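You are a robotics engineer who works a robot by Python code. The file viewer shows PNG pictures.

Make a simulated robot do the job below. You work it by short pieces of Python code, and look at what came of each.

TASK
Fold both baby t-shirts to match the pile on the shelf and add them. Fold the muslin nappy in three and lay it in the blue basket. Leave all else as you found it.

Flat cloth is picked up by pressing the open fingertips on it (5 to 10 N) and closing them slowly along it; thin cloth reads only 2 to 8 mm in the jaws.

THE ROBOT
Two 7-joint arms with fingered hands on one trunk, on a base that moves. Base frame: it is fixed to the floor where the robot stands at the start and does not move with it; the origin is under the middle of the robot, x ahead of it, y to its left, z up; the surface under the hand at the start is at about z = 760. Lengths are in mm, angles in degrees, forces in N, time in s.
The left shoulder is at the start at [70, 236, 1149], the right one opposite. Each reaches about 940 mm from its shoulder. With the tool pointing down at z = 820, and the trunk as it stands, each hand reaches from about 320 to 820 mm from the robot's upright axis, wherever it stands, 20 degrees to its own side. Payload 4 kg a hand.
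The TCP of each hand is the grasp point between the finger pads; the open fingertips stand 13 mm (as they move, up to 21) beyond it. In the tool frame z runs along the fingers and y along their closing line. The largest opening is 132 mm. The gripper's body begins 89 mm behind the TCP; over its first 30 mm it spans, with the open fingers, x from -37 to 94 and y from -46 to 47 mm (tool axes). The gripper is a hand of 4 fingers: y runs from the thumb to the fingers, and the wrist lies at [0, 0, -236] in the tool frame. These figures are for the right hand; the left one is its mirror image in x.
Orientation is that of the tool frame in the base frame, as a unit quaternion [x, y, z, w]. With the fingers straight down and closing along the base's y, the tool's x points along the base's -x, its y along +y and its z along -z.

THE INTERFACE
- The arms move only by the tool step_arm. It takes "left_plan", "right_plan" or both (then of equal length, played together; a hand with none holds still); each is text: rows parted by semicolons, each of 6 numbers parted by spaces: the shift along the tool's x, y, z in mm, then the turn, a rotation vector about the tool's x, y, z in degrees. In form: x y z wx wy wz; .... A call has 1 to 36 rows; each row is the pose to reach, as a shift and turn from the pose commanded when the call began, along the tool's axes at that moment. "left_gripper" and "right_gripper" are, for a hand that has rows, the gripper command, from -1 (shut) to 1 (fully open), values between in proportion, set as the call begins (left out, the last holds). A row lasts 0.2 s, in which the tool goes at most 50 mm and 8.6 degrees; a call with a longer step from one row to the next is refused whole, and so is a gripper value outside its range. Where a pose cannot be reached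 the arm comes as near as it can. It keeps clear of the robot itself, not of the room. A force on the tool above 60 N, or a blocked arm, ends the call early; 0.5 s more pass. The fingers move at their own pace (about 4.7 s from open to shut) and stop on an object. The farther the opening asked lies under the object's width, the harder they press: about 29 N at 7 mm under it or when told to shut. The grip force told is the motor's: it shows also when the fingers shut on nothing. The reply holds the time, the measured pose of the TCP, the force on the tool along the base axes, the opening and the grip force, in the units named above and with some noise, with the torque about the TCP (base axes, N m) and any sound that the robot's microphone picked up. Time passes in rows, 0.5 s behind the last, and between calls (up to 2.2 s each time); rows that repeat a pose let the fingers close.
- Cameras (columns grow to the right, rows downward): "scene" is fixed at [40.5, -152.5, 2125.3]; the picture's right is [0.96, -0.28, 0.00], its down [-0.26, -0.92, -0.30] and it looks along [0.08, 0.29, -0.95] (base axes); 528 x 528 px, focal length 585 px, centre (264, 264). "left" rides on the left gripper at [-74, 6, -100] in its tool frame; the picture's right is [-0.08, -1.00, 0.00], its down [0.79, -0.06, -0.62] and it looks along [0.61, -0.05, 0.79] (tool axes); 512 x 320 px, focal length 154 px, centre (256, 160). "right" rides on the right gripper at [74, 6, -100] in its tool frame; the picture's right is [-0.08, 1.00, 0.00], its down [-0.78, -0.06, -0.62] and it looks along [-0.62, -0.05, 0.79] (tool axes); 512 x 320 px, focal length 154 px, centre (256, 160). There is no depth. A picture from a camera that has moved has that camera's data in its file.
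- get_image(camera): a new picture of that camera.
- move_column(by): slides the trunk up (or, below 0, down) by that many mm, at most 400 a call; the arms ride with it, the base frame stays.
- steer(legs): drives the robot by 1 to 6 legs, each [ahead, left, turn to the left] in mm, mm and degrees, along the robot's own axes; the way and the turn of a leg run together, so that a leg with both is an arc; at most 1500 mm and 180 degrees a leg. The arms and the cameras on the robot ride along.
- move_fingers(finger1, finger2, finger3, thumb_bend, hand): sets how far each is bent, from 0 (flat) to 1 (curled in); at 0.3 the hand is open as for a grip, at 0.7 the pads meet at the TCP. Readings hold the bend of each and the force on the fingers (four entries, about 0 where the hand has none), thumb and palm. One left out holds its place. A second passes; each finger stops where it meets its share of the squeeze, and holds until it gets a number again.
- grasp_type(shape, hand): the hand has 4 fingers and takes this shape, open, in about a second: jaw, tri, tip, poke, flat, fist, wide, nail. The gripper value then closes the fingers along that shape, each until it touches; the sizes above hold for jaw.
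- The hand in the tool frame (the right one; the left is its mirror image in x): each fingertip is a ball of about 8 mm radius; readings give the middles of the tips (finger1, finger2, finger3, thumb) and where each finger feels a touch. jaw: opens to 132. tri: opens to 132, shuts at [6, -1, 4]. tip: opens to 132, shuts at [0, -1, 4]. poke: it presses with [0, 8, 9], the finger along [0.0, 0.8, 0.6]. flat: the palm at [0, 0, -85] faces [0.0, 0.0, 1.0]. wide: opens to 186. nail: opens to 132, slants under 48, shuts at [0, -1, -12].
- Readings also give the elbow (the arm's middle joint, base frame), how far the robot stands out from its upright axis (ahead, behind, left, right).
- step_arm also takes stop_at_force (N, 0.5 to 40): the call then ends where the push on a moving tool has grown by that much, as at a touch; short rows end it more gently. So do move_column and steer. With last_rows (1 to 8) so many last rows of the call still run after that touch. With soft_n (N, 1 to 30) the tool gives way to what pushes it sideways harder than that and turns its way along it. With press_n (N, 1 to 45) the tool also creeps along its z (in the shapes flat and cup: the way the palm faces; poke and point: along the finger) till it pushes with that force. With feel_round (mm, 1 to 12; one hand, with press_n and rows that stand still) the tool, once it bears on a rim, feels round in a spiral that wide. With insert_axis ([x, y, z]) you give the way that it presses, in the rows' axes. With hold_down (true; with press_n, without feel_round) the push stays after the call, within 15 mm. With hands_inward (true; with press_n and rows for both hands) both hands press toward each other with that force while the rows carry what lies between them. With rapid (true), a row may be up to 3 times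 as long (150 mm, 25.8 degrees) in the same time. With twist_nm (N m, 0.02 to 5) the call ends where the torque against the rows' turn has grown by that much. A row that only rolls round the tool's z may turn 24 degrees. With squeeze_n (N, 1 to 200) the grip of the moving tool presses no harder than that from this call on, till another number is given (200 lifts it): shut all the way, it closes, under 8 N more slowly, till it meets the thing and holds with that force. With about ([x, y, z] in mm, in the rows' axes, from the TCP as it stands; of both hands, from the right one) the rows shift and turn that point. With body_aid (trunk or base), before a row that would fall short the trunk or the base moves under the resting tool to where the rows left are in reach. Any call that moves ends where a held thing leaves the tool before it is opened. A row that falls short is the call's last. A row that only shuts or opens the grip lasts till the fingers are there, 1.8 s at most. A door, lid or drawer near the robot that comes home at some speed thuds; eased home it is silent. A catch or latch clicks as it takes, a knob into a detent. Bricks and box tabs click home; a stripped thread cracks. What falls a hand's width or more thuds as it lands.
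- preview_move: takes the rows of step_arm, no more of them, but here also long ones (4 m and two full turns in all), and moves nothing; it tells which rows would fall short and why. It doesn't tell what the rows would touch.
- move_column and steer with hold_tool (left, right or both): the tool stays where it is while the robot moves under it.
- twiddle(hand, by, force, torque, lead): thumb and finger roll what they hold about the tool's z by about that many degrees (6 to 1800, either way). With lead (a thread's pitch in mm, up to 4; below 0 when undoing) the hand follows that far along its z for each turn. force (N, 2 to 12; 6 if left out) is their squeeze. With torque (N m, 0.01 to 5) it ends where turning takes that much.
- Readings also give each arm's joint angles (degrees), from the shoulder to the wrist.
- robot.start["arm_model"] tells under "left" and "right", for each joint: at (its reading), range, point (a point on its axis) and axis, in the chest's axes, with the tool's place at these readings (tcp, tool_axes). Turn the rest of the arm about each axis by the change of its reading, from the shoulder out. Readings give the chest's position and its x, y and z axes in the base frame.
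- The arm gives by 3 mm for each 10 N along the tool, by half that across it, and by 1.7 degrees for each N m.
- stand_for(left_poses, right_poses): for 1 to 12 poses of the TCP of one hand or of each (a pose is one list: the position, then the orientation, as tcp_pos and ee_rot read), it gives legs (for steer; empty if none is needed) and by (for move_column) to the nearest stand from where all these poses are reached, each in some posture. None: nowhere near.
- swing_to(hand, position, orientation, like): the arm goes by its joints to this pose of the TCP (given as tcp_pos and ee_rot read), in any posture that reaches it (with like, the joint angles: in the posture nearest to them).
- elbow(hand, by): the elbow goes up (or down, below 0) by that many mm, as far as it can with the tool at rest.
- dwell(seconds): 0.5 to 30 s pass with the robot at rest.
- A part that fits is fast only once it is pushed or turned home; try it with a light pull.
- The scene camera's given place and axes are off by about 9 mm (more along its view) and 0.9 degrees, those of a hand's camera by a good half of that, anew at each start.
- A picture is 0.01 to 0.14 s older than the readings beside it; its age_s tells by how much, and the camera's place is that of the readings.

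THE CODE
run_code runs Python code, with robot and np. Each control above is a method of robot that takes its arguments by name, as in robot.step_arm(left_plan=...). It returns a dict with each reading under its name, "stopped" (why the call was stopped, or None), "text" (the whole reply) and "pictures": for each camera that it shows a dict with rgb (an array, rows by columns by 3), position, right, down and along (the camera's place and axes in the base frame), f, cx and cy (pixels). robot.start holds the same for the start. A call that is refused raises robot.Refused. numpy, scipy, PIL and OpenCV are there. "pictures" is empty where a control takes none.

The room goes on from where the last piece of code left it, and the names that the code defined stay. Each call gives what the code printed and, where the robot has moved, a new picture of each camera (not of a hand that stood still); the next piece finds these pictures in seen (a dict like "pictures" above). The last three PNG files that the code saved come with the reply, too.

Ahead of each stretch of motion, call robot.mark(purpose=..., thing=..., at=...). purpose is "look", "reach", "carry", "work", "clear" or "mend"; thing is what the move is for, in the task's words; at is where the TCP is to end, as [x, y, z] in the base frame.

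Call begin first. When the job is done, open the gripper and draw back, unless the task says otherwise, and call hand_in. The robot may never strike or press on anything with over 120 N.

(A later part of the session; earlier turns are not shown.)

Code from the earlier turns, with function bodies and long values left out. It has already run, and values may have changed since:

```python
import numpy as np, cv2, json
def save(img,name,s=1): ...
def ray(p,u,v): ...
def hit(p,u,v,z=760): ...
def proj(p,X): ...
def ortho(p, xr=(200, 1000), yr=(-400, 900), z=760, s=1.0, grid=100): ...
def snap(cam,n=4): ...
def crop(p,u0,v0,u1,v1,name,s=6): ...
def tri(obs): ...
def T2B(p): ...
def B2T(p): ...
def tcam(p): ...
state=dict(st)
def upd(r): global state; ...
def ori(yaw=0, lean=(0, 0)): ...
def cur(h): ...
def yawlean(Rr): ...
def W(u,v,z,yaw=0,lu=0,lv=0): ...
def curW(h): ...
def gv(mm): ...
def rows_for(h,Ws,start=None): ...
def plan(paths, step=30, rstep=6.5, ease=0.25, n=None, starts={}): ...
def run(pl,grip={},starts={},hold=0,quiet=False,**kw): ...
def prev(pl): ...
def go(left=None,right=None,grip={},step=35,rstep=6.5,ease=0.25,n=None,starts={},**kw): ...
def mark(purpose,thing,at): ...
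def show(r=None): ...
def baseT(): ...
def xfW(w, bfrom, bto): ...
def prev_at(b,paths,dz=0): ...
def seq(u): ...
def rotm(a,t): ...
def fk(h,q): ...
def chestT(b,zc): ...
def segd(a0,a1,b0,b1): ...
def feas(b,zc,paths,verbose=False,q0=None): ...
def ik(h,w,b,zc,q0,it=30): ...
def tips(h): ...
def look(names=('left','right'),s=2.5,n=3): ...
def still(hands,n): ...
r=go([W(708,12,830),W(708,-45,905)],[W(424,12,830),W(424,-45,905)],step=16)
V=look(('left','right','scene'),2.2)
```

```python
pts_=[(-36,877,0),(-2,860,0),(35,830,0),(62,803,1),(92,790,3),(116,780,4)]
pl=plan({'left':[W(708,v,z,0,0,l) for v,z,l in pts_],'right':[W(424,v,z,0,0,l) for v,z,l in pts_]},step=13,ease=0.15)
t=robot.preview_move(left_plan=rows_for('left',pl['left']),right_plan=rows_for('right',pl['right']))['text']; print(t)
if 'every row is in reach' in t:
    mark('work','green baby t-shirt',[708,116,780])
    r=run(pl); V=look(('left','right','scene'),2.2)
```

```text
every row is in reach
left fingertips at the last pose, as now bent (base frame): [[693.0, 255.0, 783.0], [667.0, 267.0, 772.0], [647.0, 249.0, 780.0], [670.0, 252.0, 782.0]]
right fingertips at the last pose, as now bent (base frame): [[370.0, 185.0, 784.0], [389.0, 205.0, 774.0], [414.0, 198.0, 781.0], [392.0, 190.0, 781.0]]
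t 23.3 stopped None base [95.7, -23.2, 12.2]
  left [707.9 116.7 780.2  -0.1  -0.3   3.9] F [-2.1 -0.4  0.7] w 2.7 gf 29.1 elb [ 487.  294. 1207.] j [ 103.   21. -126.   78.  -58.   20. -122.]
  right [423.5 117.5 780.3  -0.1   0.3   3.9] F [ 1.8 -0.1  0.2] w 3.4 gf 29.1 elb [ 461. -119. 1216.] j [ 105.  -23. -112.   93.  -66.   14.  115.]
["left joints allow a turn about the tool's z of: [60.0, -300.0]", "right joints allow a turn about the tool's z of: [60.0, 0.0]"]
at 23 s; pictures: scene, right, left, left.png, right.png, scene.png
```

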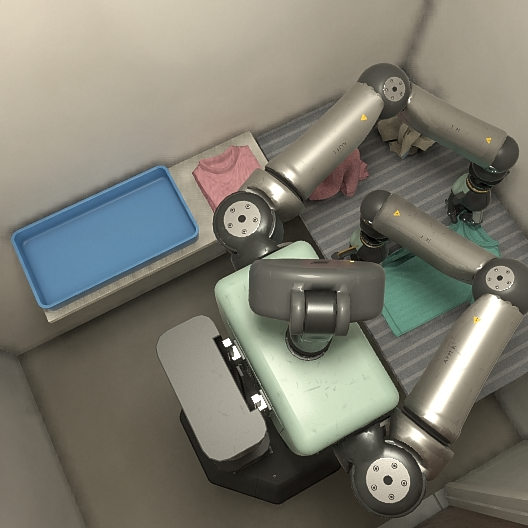

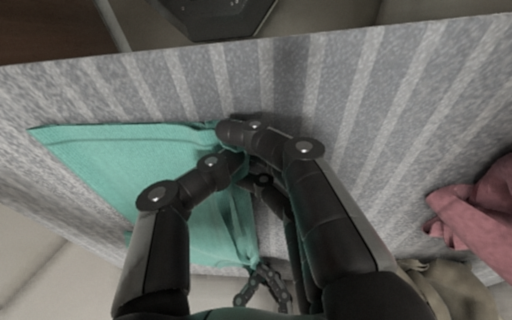

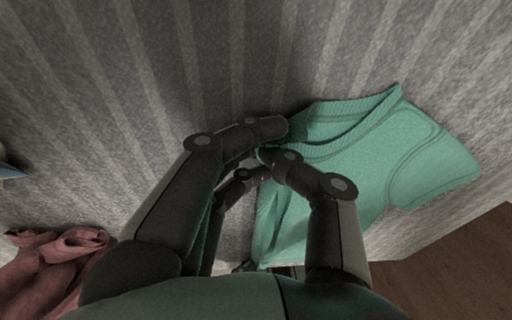

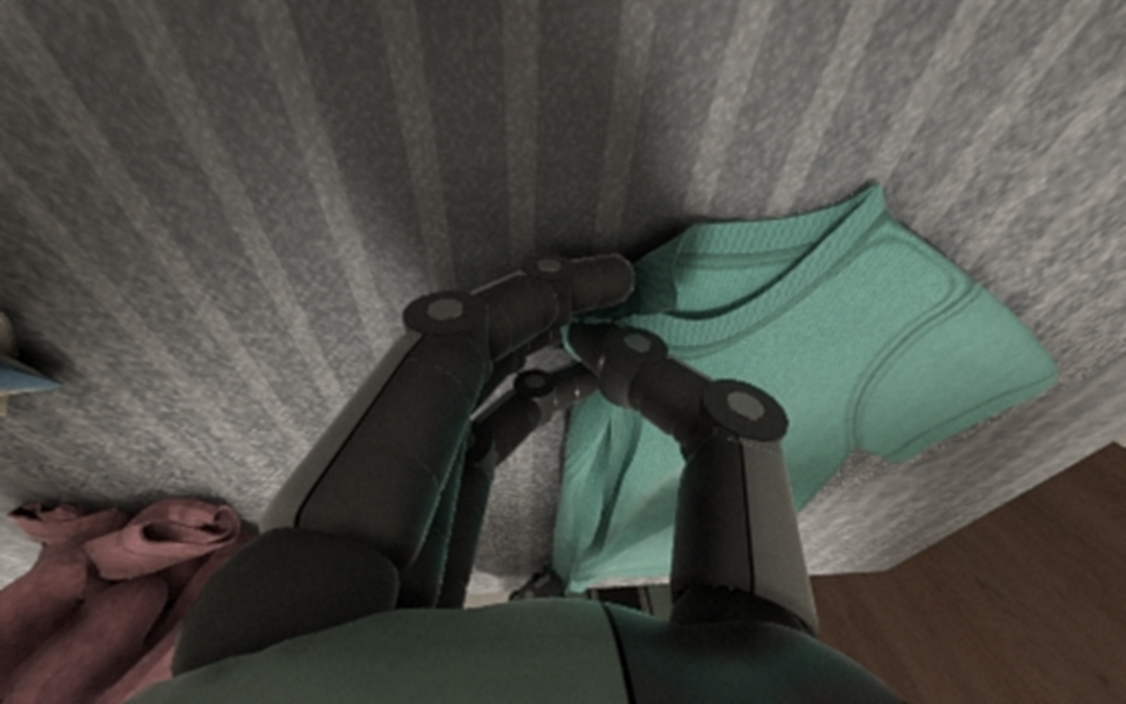

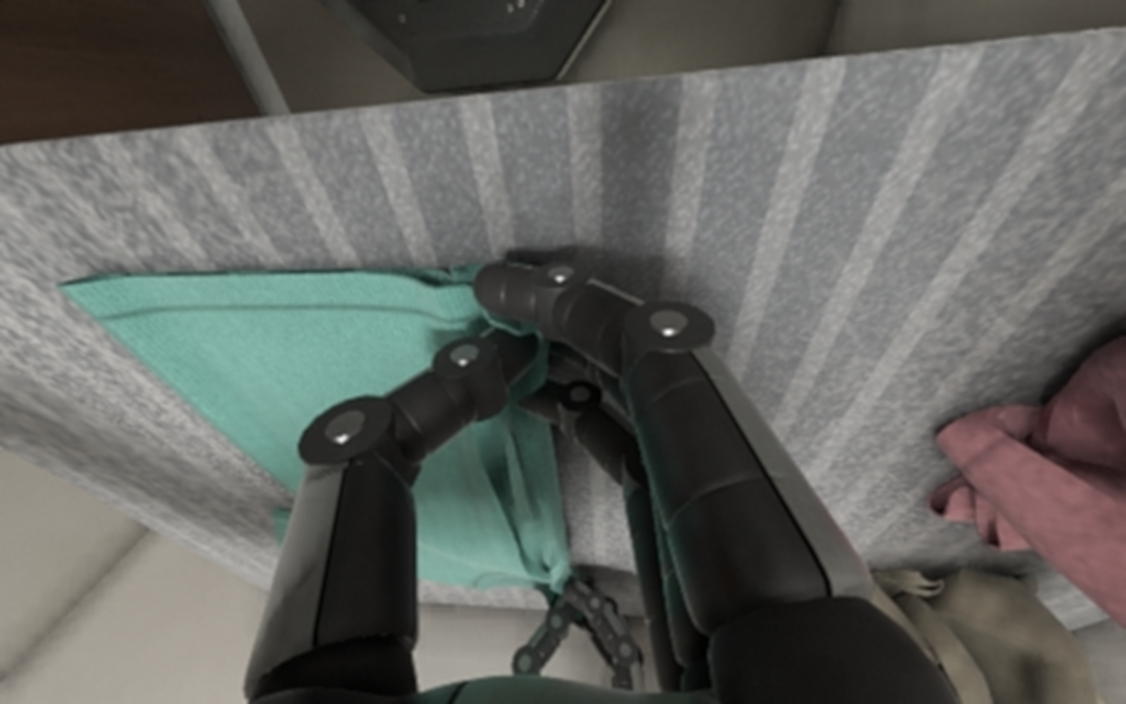

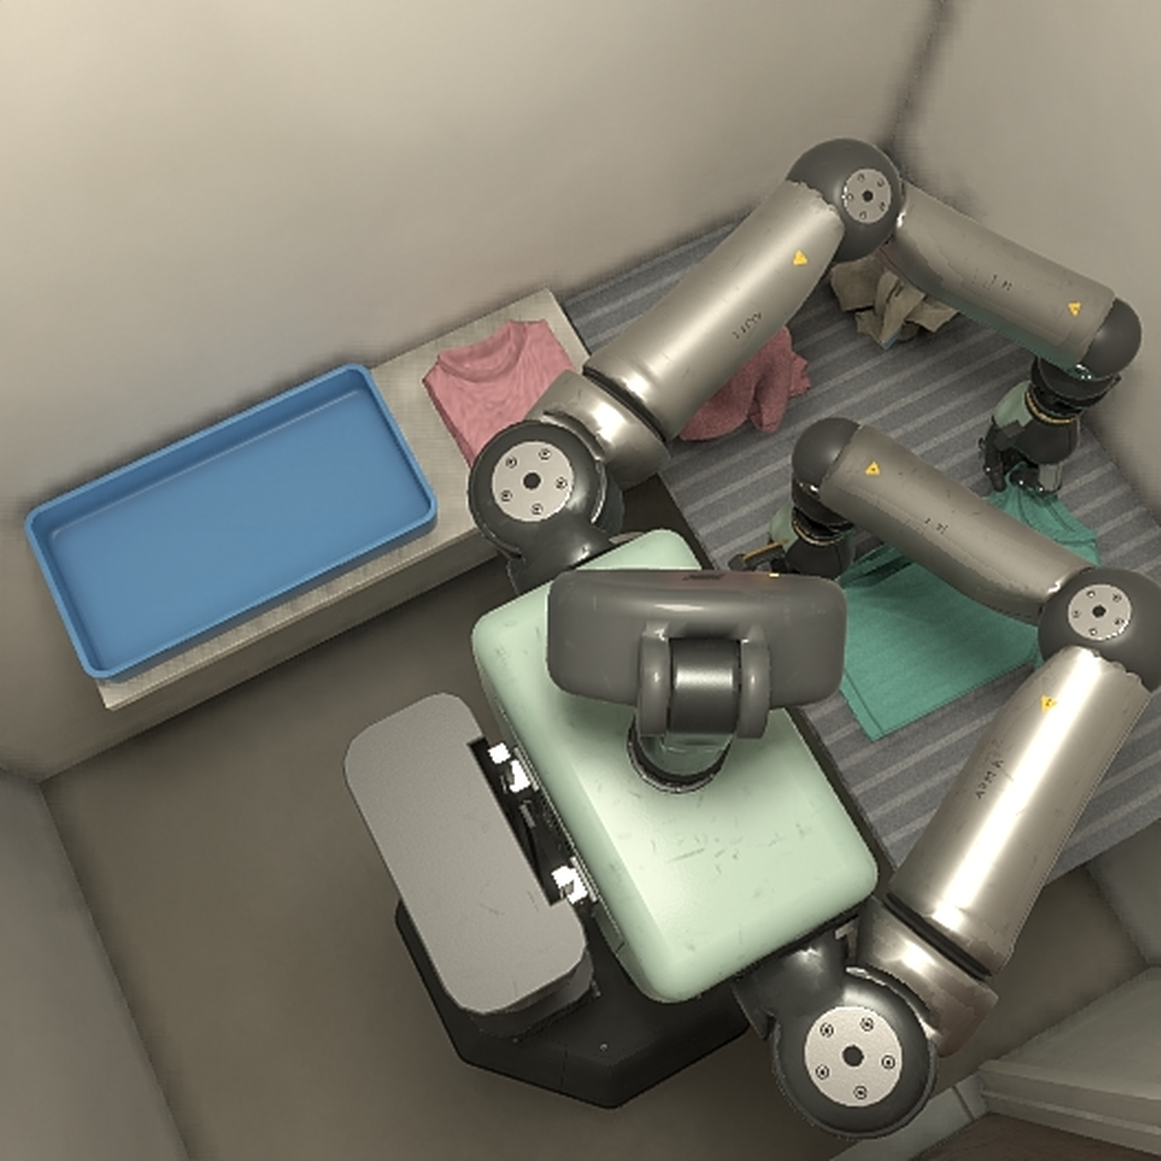

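```python
mark('clear','green baby t-shirt',[708,30,860])
a,b=curW('left'),curW('right')
pl=plan({'left':[W(708,117,795,0,0,4),W(708,100,835,0,0,2),W(708,30,860)],'right':[W(424,117,795,0,0,4),W(424,100,835,0,0,2),W(424,30,860)]},step=18,ease=0.3)
pl={'left':np.vstack([[a]*3,pl['left']]),'right':np.vstack([[b]*3,pl['right']])}
r=run(pl,grip={'left':48,'right':48})
V=look(('left','right'),2.2)
def orthos(V,xr=(360,820),yr=(-200,220),z=765,s=1.6,name='o.png',cams=None):
    save(np.hstack([ortho(V[c],xr,yr,z,s,50) for c in (cams or V)]),name)
orthos(V)
```

```text
t 27.5 stopped None base [95.7, -23.1, 12.2]
  left [708.5  29.9 859.7   0.3   0.    0.5] F [-0.2  0.   0.1] w 47.7 gf 0.0 elb [ 492.  218. 1248.] j [ 109.    9. -121.   73.  -68.   26. -116.]
  right [423.5  29.4 859.7  -0.1  -0.3   0.3] F [ 0.2 -0.   0.2] w 48.2 gf 0.1 elb [ 480. -230. 1274.] j [ 112.   -3. -104.  116.  -67.   13.  120.]
["left joints allow a turn about the tool's z of: [70.0, -290.0]", "right joints allow a turn about the tool's z of: [50.0, -280.0]"]
at 27 s; pictures: scene, right, left, left.png, right.png, o.png
```

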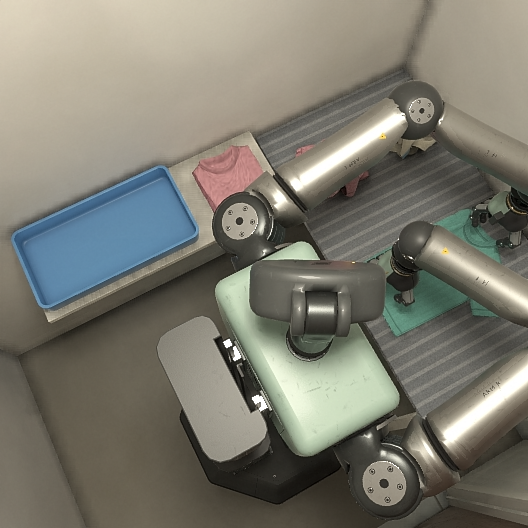

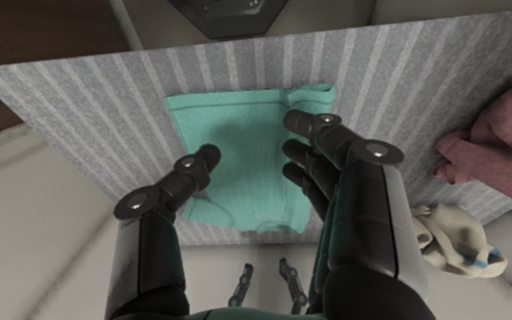

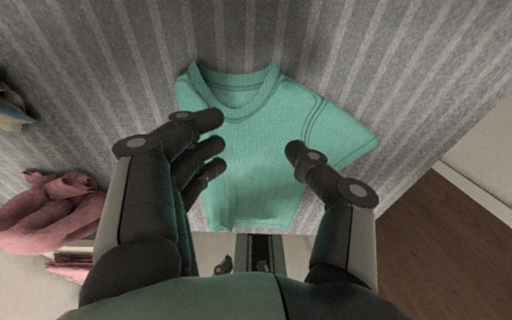

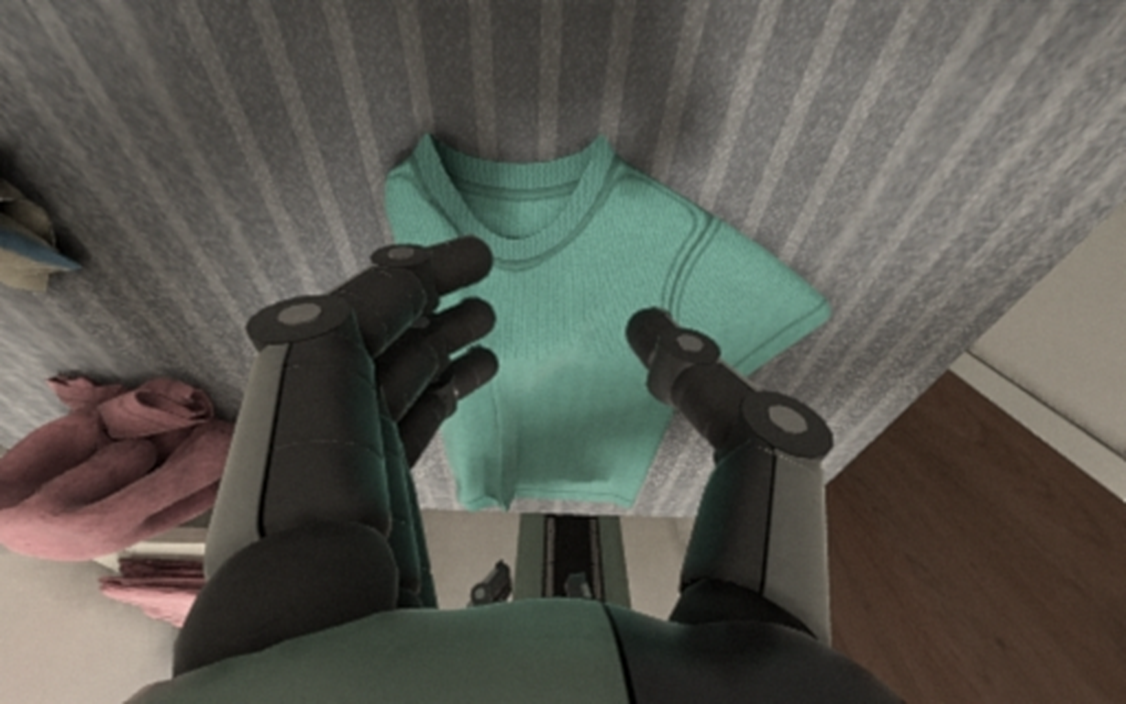

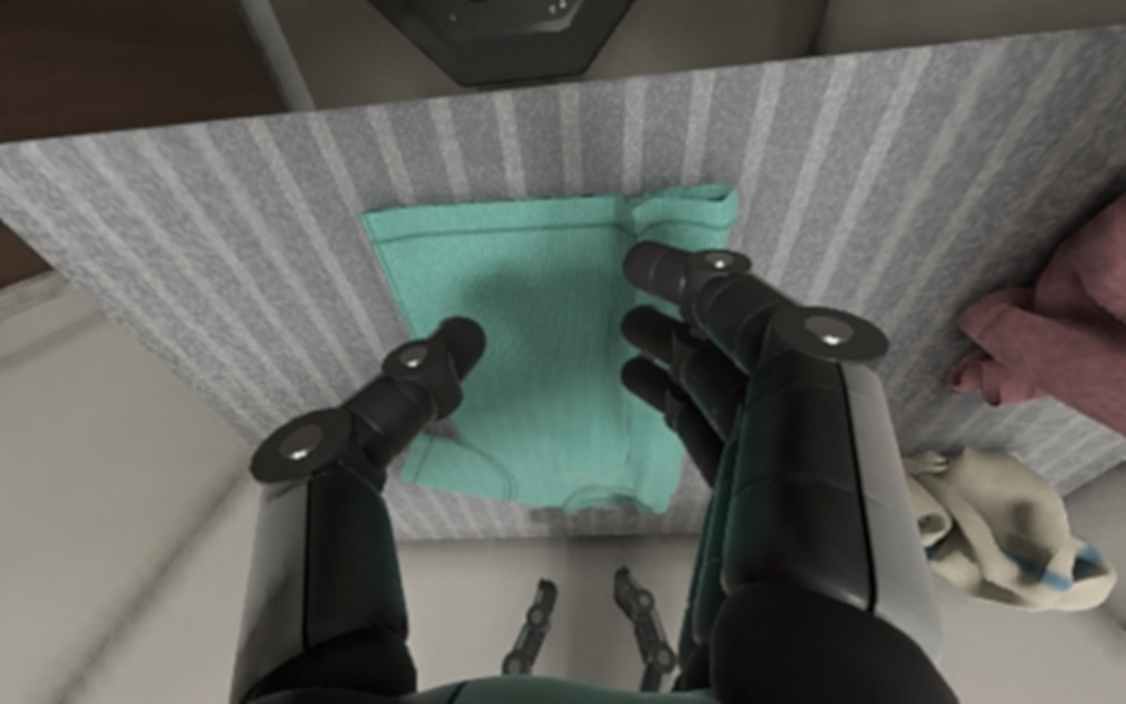

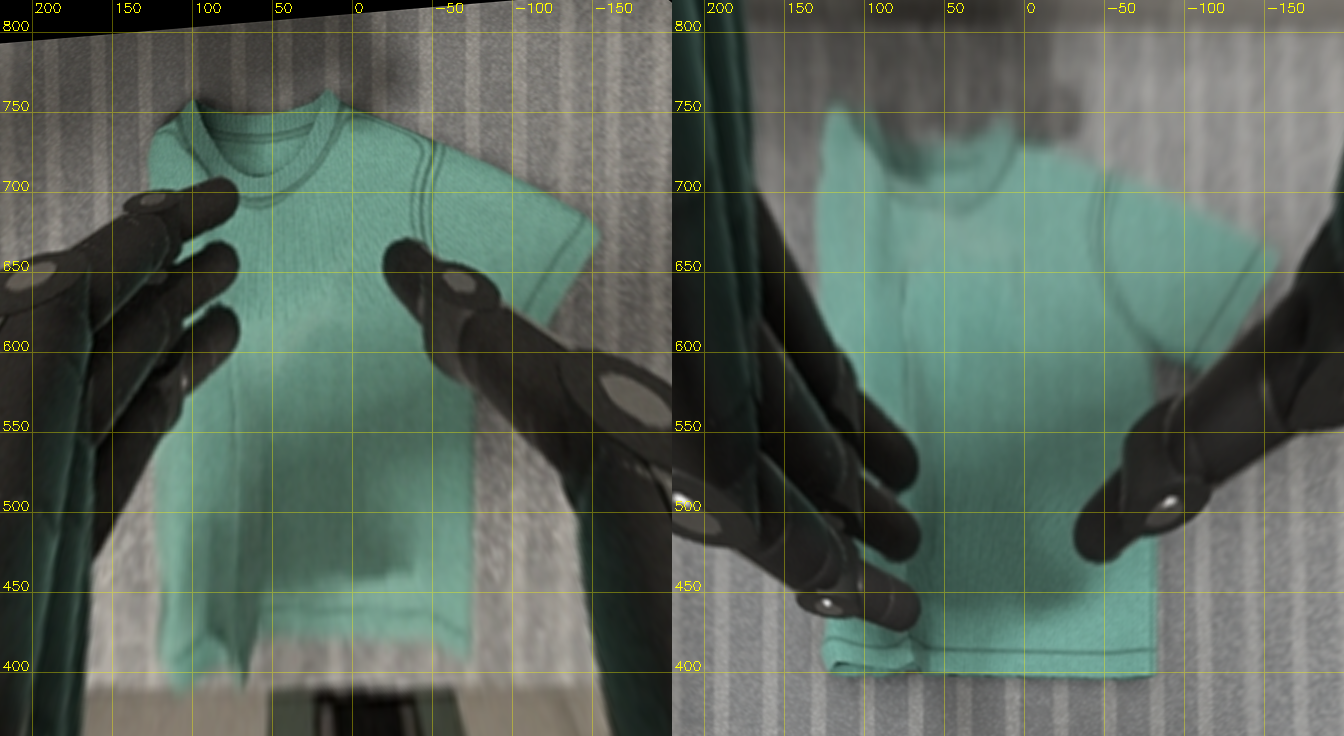

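```python
def pinch(hands,f=7,n=10,pre=4):
    r=upd(robot.step_arm(**still(hands,pre),press_n=f))
    print('touch',[(h,curW(h)[:3],state[h+'_force'][2]) for h in hands])
    r=upd(robot.step_arm(**still(hands,n),press_n=f,**{h+'_gripper':-1 for h in hands})); show(r)
    return r
mark('reach','green baby t-shirt',[708,-26,777])
r=go([W(708,-20,815,0,0,-1),W(708,-26,779,0,0,-2)],[W(422,-20,815,0,0,-1),W(422,-26,779,0,0,-2)],step=20,quiet=True)
mark('work','green baby t-shirt',[708,-26,776])
r=pinch(['left','right'])
V=look(('left','right'),2.2)
```

```text
touch [('left', array([708.4, -25.7, 776.7]), 6.8), ('right', array([422.2, -25.6, 776.3]), 7.4)]
t 35.4 stopped None base [95.7, -23.1, 12.2]
  left [708.2 -26.5 775.7  -0.1  -0.2  -2.2] F [-0.3 -1.9  6.3] w 6.7 gf 29.3 elb [ 502.  147. 1189.] j [ 100.   -3. -125.   61.  -65.   24. -114.]
  right [422.7 -26.9 775.1  -0.   -0.   -2.2] F [ 2.  -1.7  6.9] w 6.2 gf 29.4 elb [ 501. -277. 1217.] j [ 104.    4. -114.  123.  -61.   -2.  115.]
["left joints allow a turn about the tool's z of: [70.0, -300.0]", "right joints allow a turn about the tool's z of: [60.0, -290.0]"]
at 36 s; pictures: scene, right, left, left.png, right.png
```

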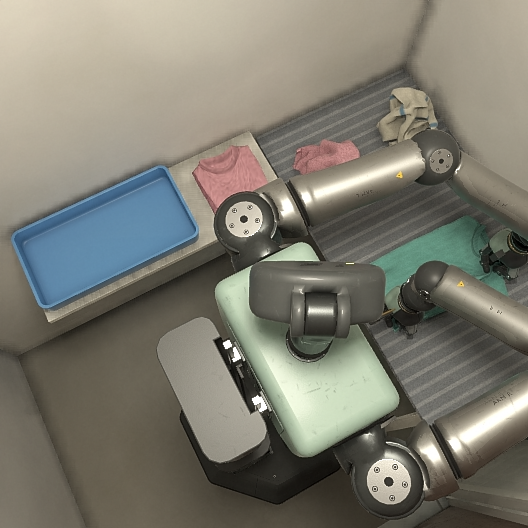

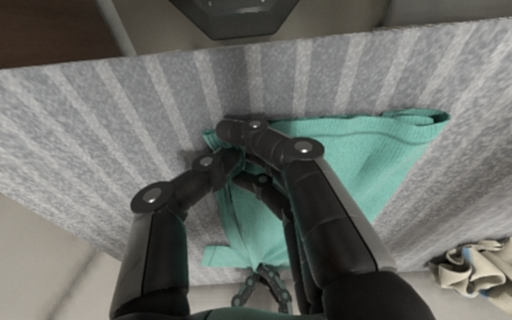

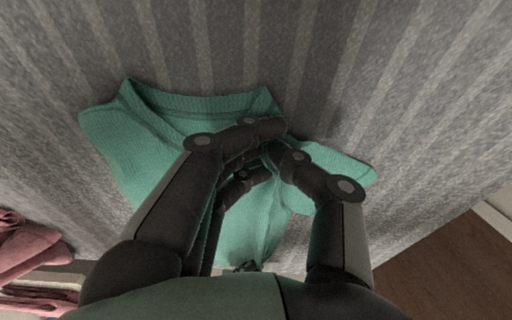

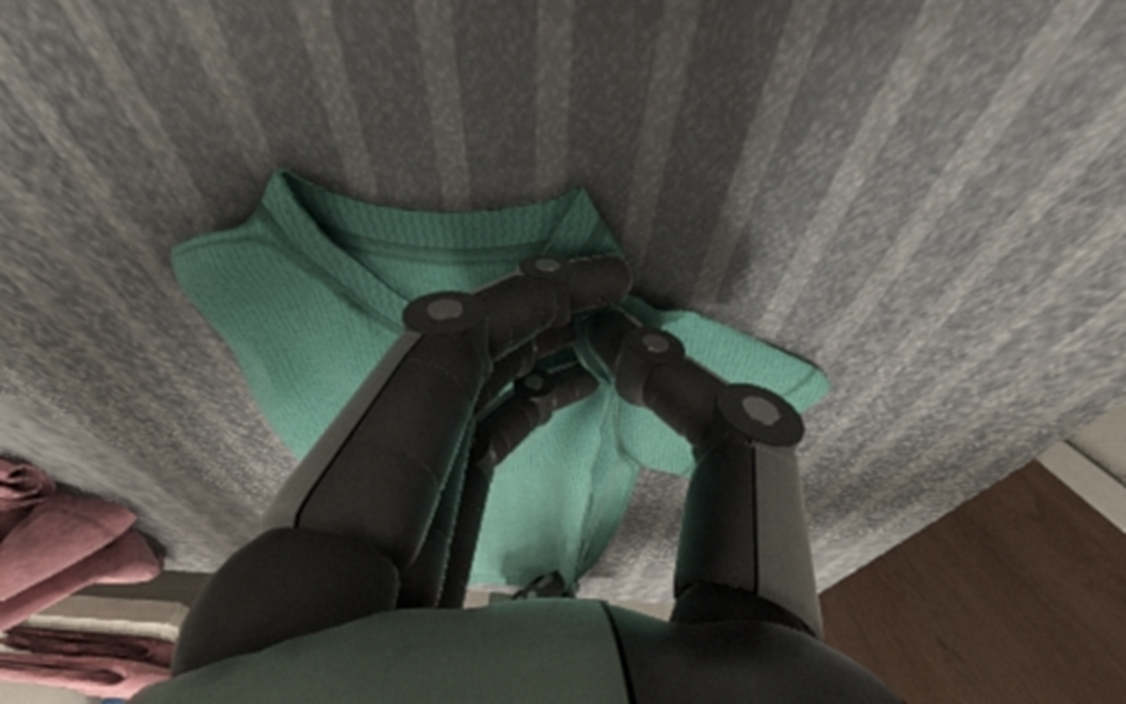

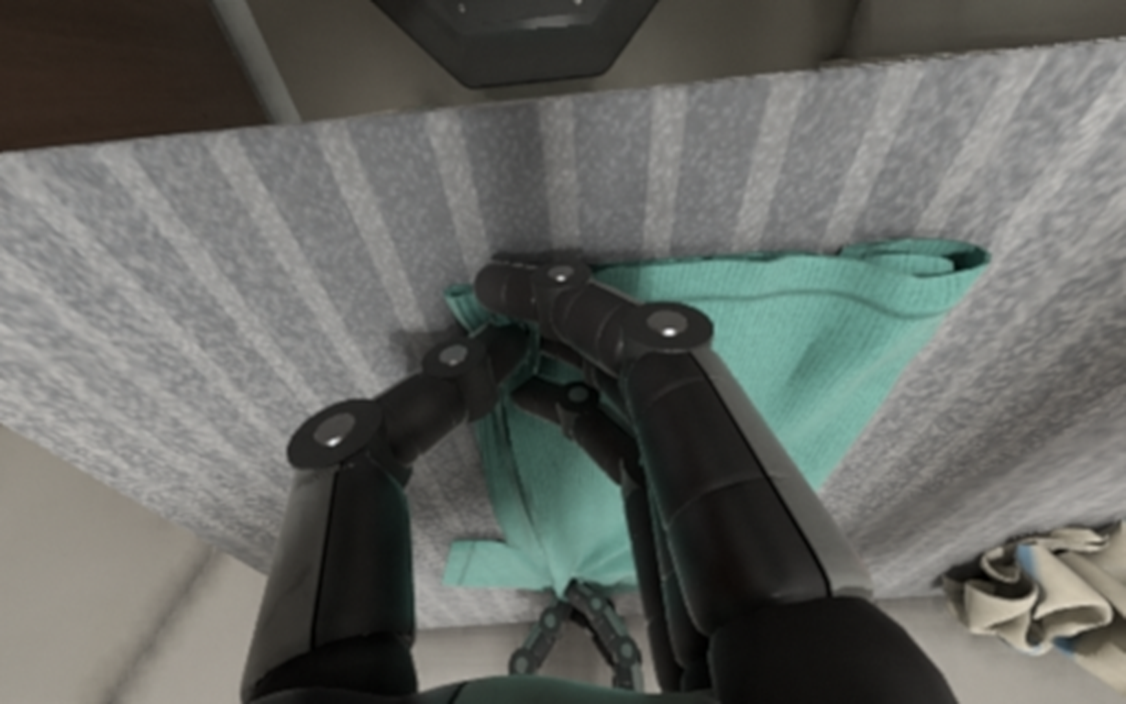

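```python
print(hit(V['right'],990/2.2,260/2.2,768),hit(V['right'],840/2.2,250/2.2,765),hit(V['left'],172/2.2,255/2.2,768),hit(V['right'],446/2.2,292/2.2,766))
orthos(V)
```

```text
[408.8 125.2 768. ] [401.4  71.9 765. ] [725.5 110.7 768. ] [403.6 -66.7 766. ]
at 36 s; pictures: o.png
```

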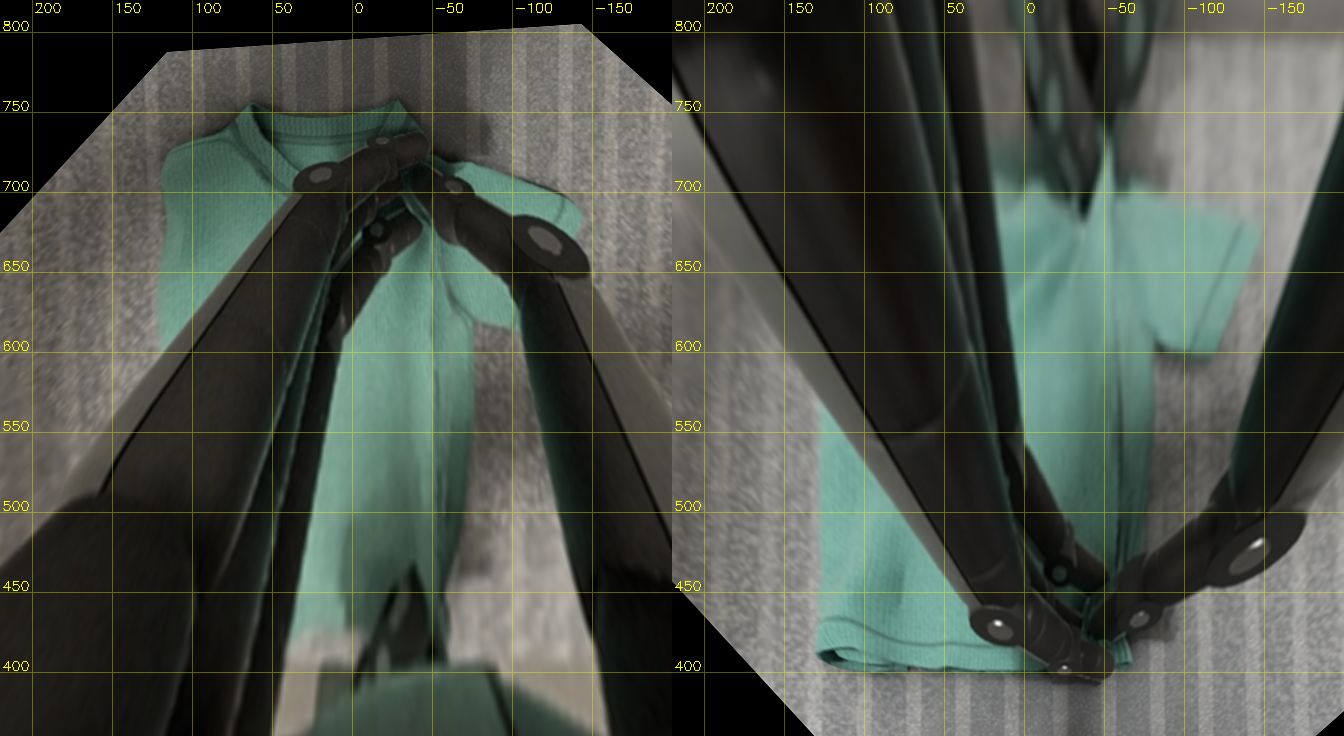

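```python
pts_=[(-8,812,-3),(45,868,-8),(125,897,-15)]
pl=plan({'left':[W(708,v,z,0,0,l) for v,z,l in pts_],'right':[W(423,v,z,0,0,l) for v,z,l in pts_]},step=16,ease=0.2)
def ok(pl):
    a={}
    for h,p in pl.items():
        idx=np.unique(np.linspace(0,len(p)-1,min(len(p),36)).round().astype(int)); a[h+'_plan']=rows_for(h,p[idx])
    t=robot.preview_move(**a)['text']
    if 'every row is in reach' not in t: print([l for l in t.split('\n') if 'fingertips' not in l]); return False
    return True
if ok(pl):
    mark('work','green baby t-shirt',[708,125,897])
    r=run(pl); V=look(('left','right','scene'),2.2)
```

```text
t 42.3 stopped None base [95.7, -23.1, 12.2]
  left [708.5 126.4 893.6  -0.    0.2 -14.9] F [-1.4  0.   0. ] w 4.5 gf 29.0 elb [ 481.  211. 1279.] j [ 115.    7. -130.   73.  -77.   27. -122.]
  right [423.1 126.5 894.6  -0.2   0.2 -14.9] F [ 1.5  0.1 -0.2] w 4.5 gf 29.5 elb [ 483. -224. 1266.] j [111.  -4. -98. 112. -60.   9. 120.]
["left joints allow a turn about the tool's z of: [60.0, -290.0]", "right joints allow a turn about the tool's z of: [60.0, -250.0]"]
at 43 s; pictures: scene, right, left, left.png, right.png, scene.png
```

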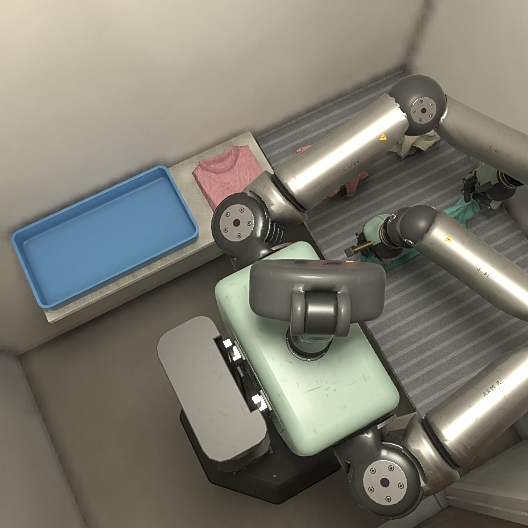

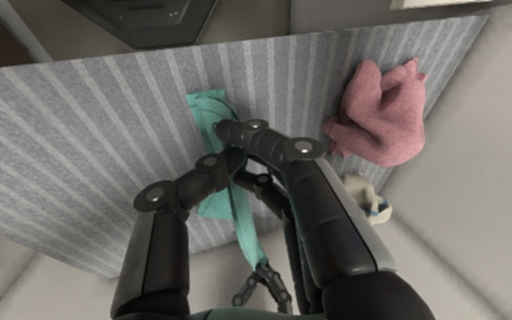

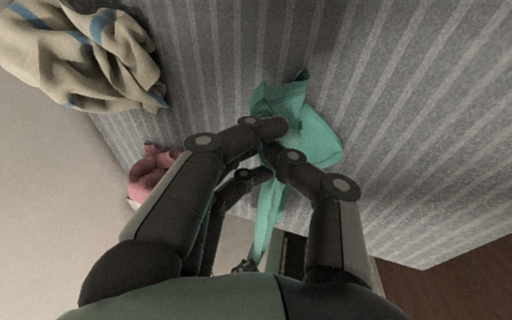

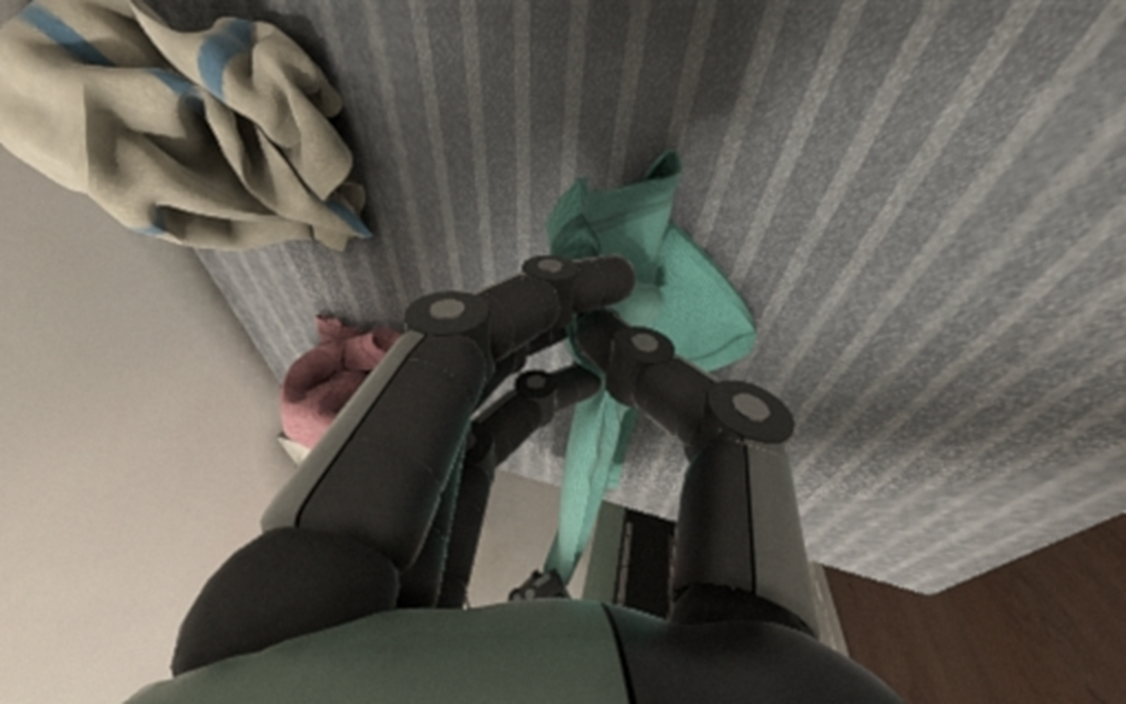

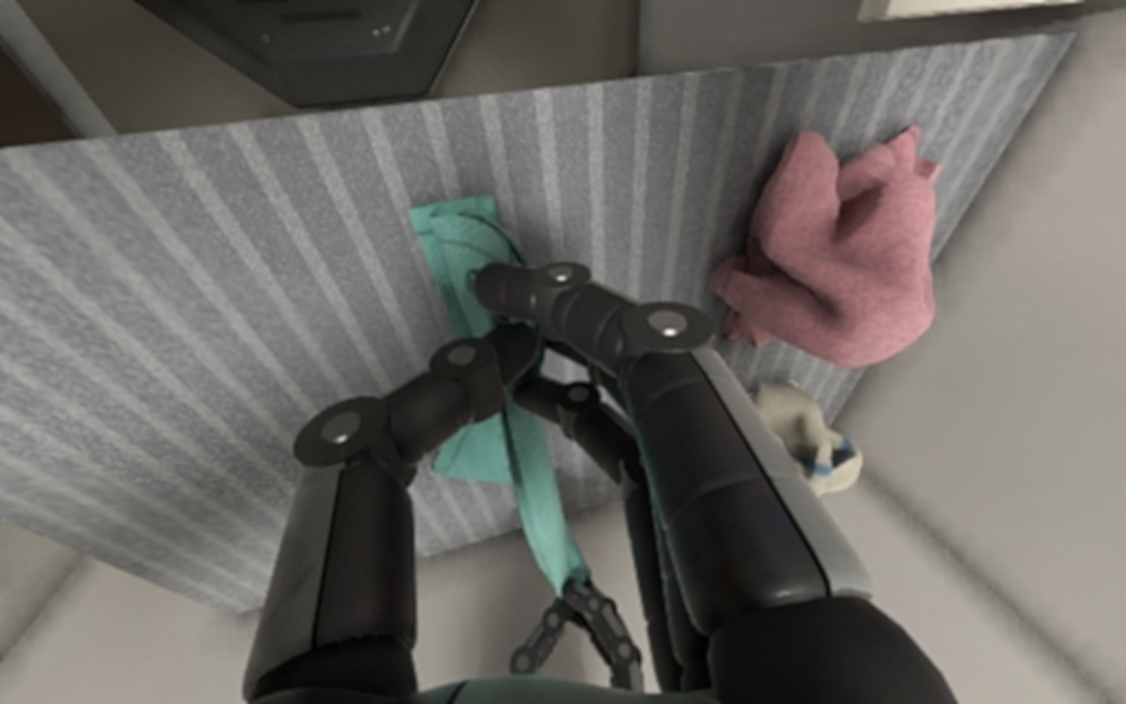

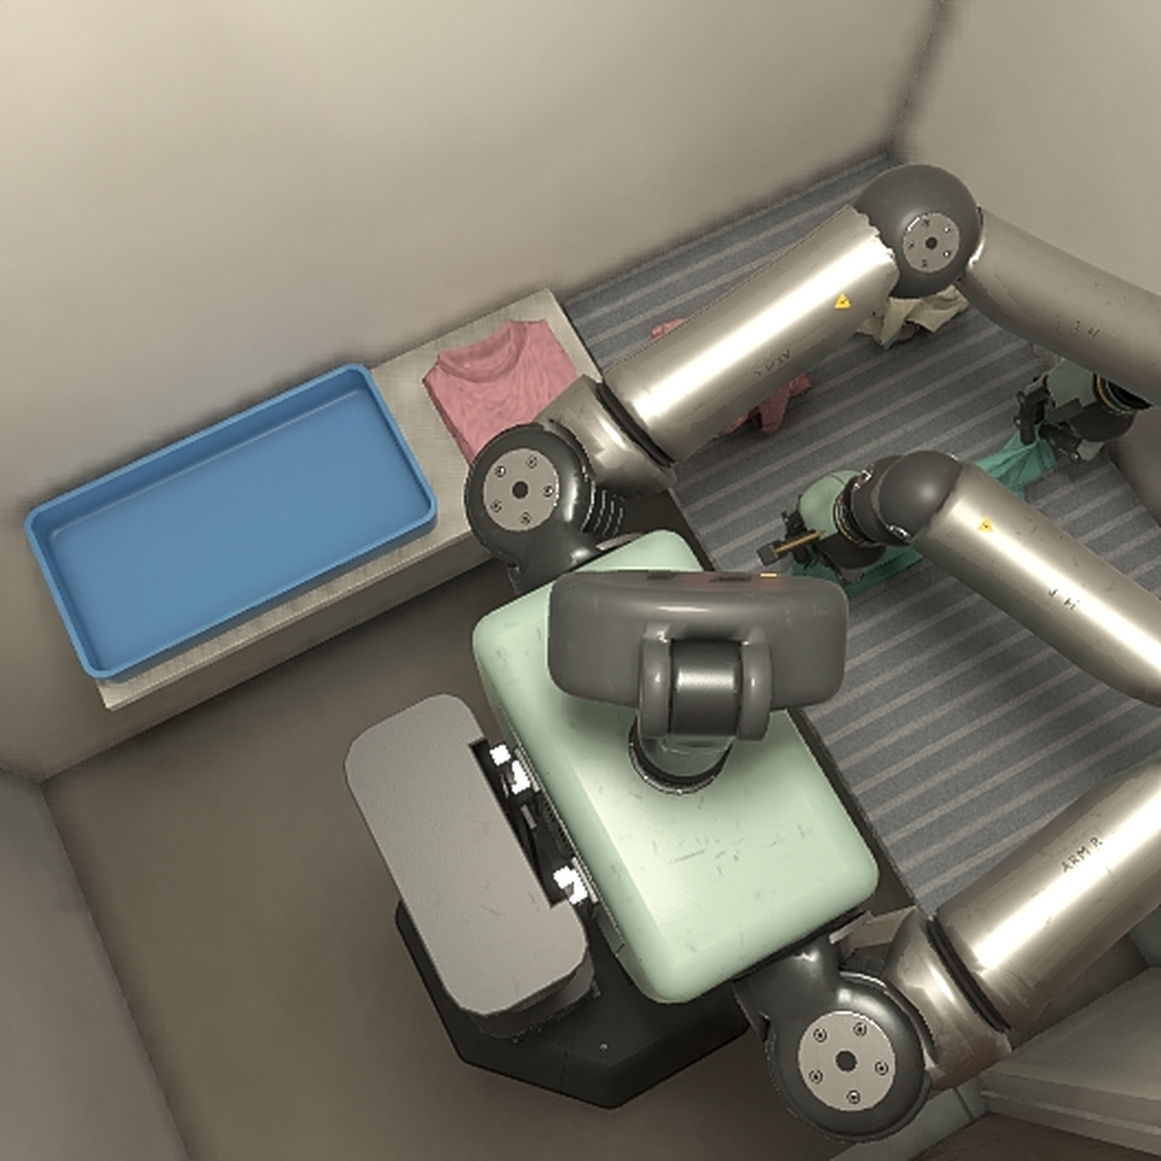

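```python
crop(V['right'],160,70,320,290,'c1.png',5.5)
crop(V['left'],220,50,380,280,'c2.png',5.5)
for z in (762,780,800,830): print(z,hit(V['left'],675/2.2,155/2.2,z),hit(V['left'],582/2.2,180/2.2,z),hit(V['left'],755/2.2,335/2.2,z),hit(V['right'],410/2.2,210/2.2,z),hit(V['right'],493/2.2,197/2.2,z))
save(ortho(V['scene'],(380,900),(-100,300),800,2.4,50),'c3.png')
```

```text
762 [754.5  99.8 762. ] [735.  151.8 762. ] [651.2  15.1 762. ] [400.6  68.5 762. ] [400.2 118.8 762. ]
780 [756.6 100.3 780. ] [738.6 148.1 780. ] [661.4  22.2 780. ] [396.7  71.5 780. ] [396.4 117.8 780. ]
800 [759.  100.8 800. ] [742.7 144.1 800. ] [672.8  30.1 800. ] [392.3  74.7 800. ] [392.  116.8 800. ]
830 [762.5 101.6 830. ] [748.8 138.1 830. ] [689.9  42.  830. ] [385.8  79.7 830. ] [385.6 115.2 830. ]
at 43 s; pictures: c1.png, c2.png, c3.png
```

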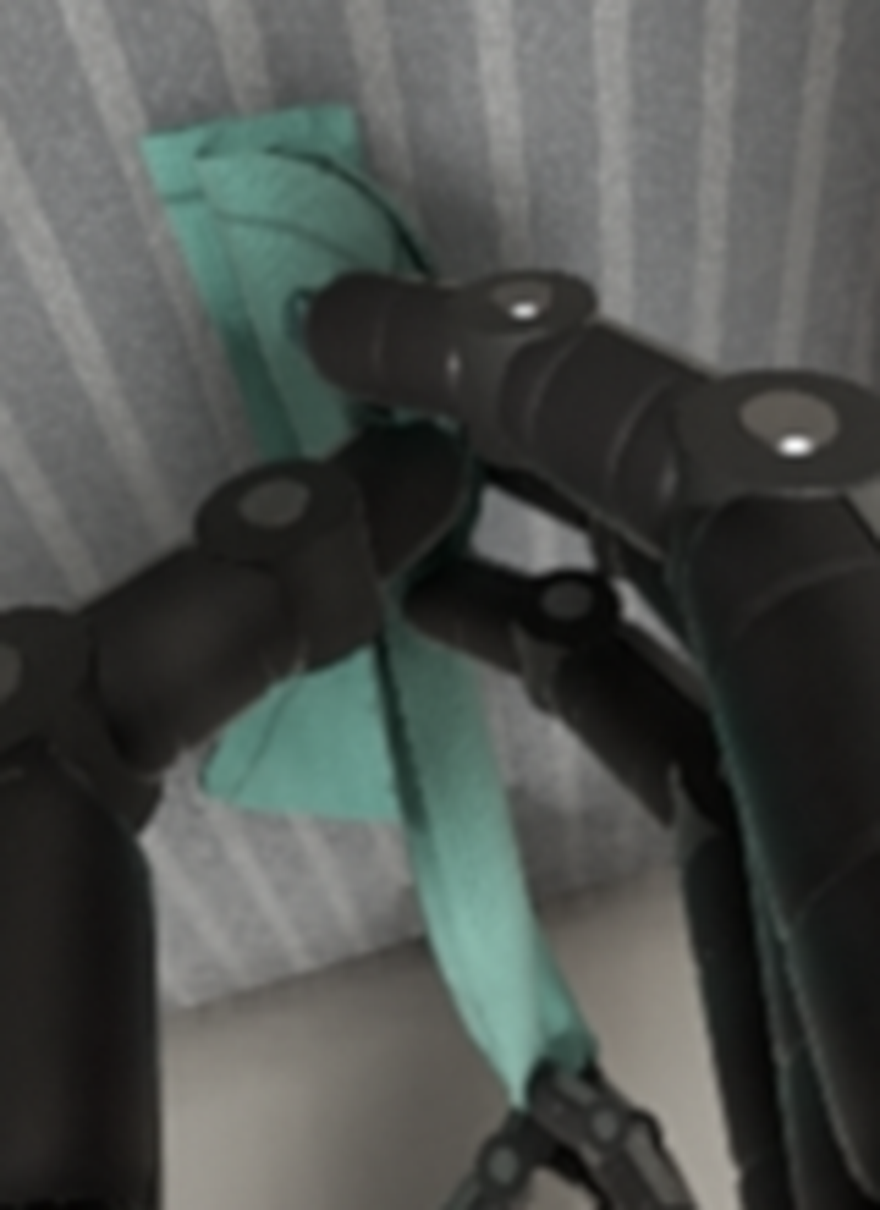

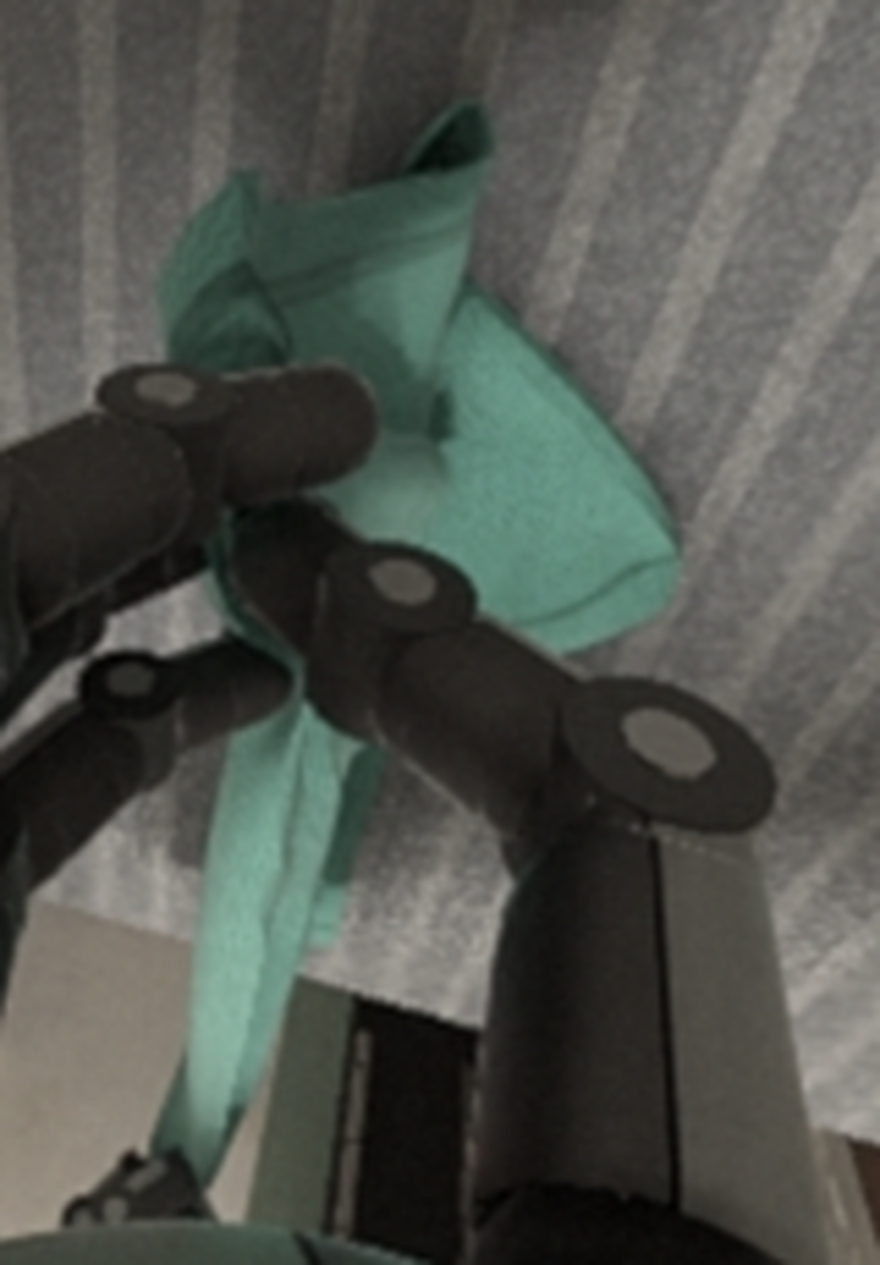

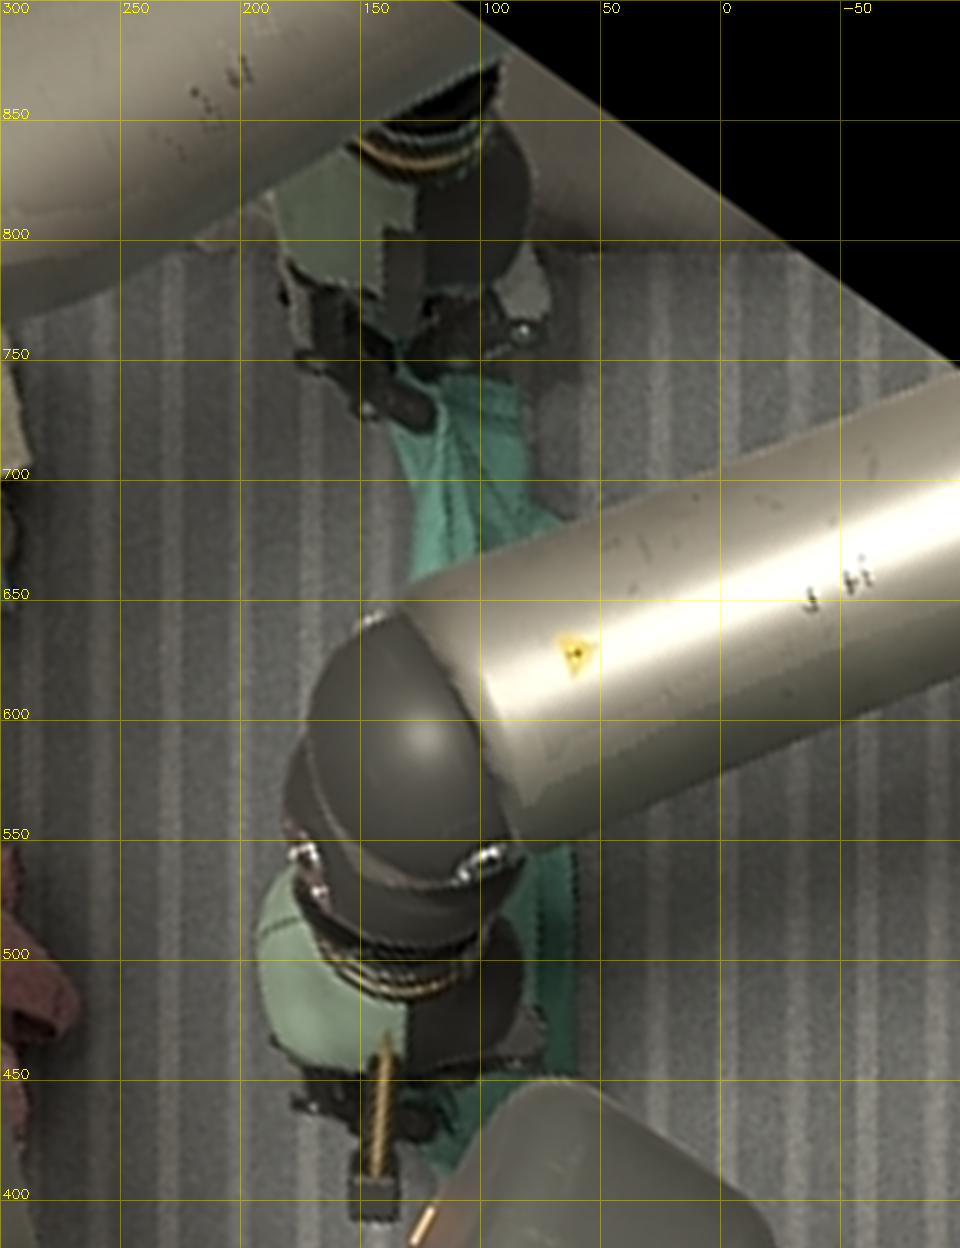

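```python
print(tri([(V['left'],220+680/5.5,50+560/5.5),(V['right'],160+203/5.5,70+790/5.5)]))
print(tri([(V['left'],220+480/5.5,50+290/5.5),(V['right'],160+400/5.5,70+822/5.5)]))
for z in (762,790,820): print(hit(V['right'],160+203/5.5,70+790/5.5,z),hit(V['left'],220+680/5.5,50+560/5.5,z))
```

```text
(array([648.5,   9. , 757. ]), [3.5, 3.5])
(array([714.1,  82.5, 754.4]), [5.7, 5.7])
[643.8   7.3 762. ] [652.1  14.8 762. ]
[608.3  19.3 790. ] [668.   25.9 790. ]
[570.3  32.2 820. ] [684.9  37.8 820. ]
at 43 s; pictures: none, as the robot has not moved
```

```python
pts_=[(112,872,-15),(78,848,-15),(45,818,-15),(22,795,-15),(-4,782,-15)]
pl=plan({'left':[W(708,v,z,0,0,l) for v,z,l in pts_],'right':[W(423,v,z,0,0,l) for v,z,l in pts_]},step=13,ease=0.15)
if ok(pl):
    mark('work','green baby t-shirt',[708,-4,782])
    r=run(pl); V=look(('left','right'),2.2); orthos(V)
```

```text
t 46.5 stopped None base [95.7, -23.1, 12.2]
  left [707.7  -4.6 782.4  -0.    0.3 -15.2] F [-0.9  0.7  1.3] w 4.5 gf 29.3 elb [ 489.   86. 1181.] j [  99.  -14. -133.   50.  -74.   29. -118.]
  right [422.9  -4.6 782.    0.4  -0.2 -15.3] F [1.6 0.1 0.2] w 4.5 gf 29.0 elb [ 499. -332. 1200.] j [ 101.   14. -114.  127.  -52.  -10.  109.]
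["left joints allow a turn about the tool's z of: [60.0, -290.0]", "right joints allow a turn about the tool's z of: [70.0, -290.0]"]
at 46 s; pictures: scene, right, left, left.png, right.png, o.png
```

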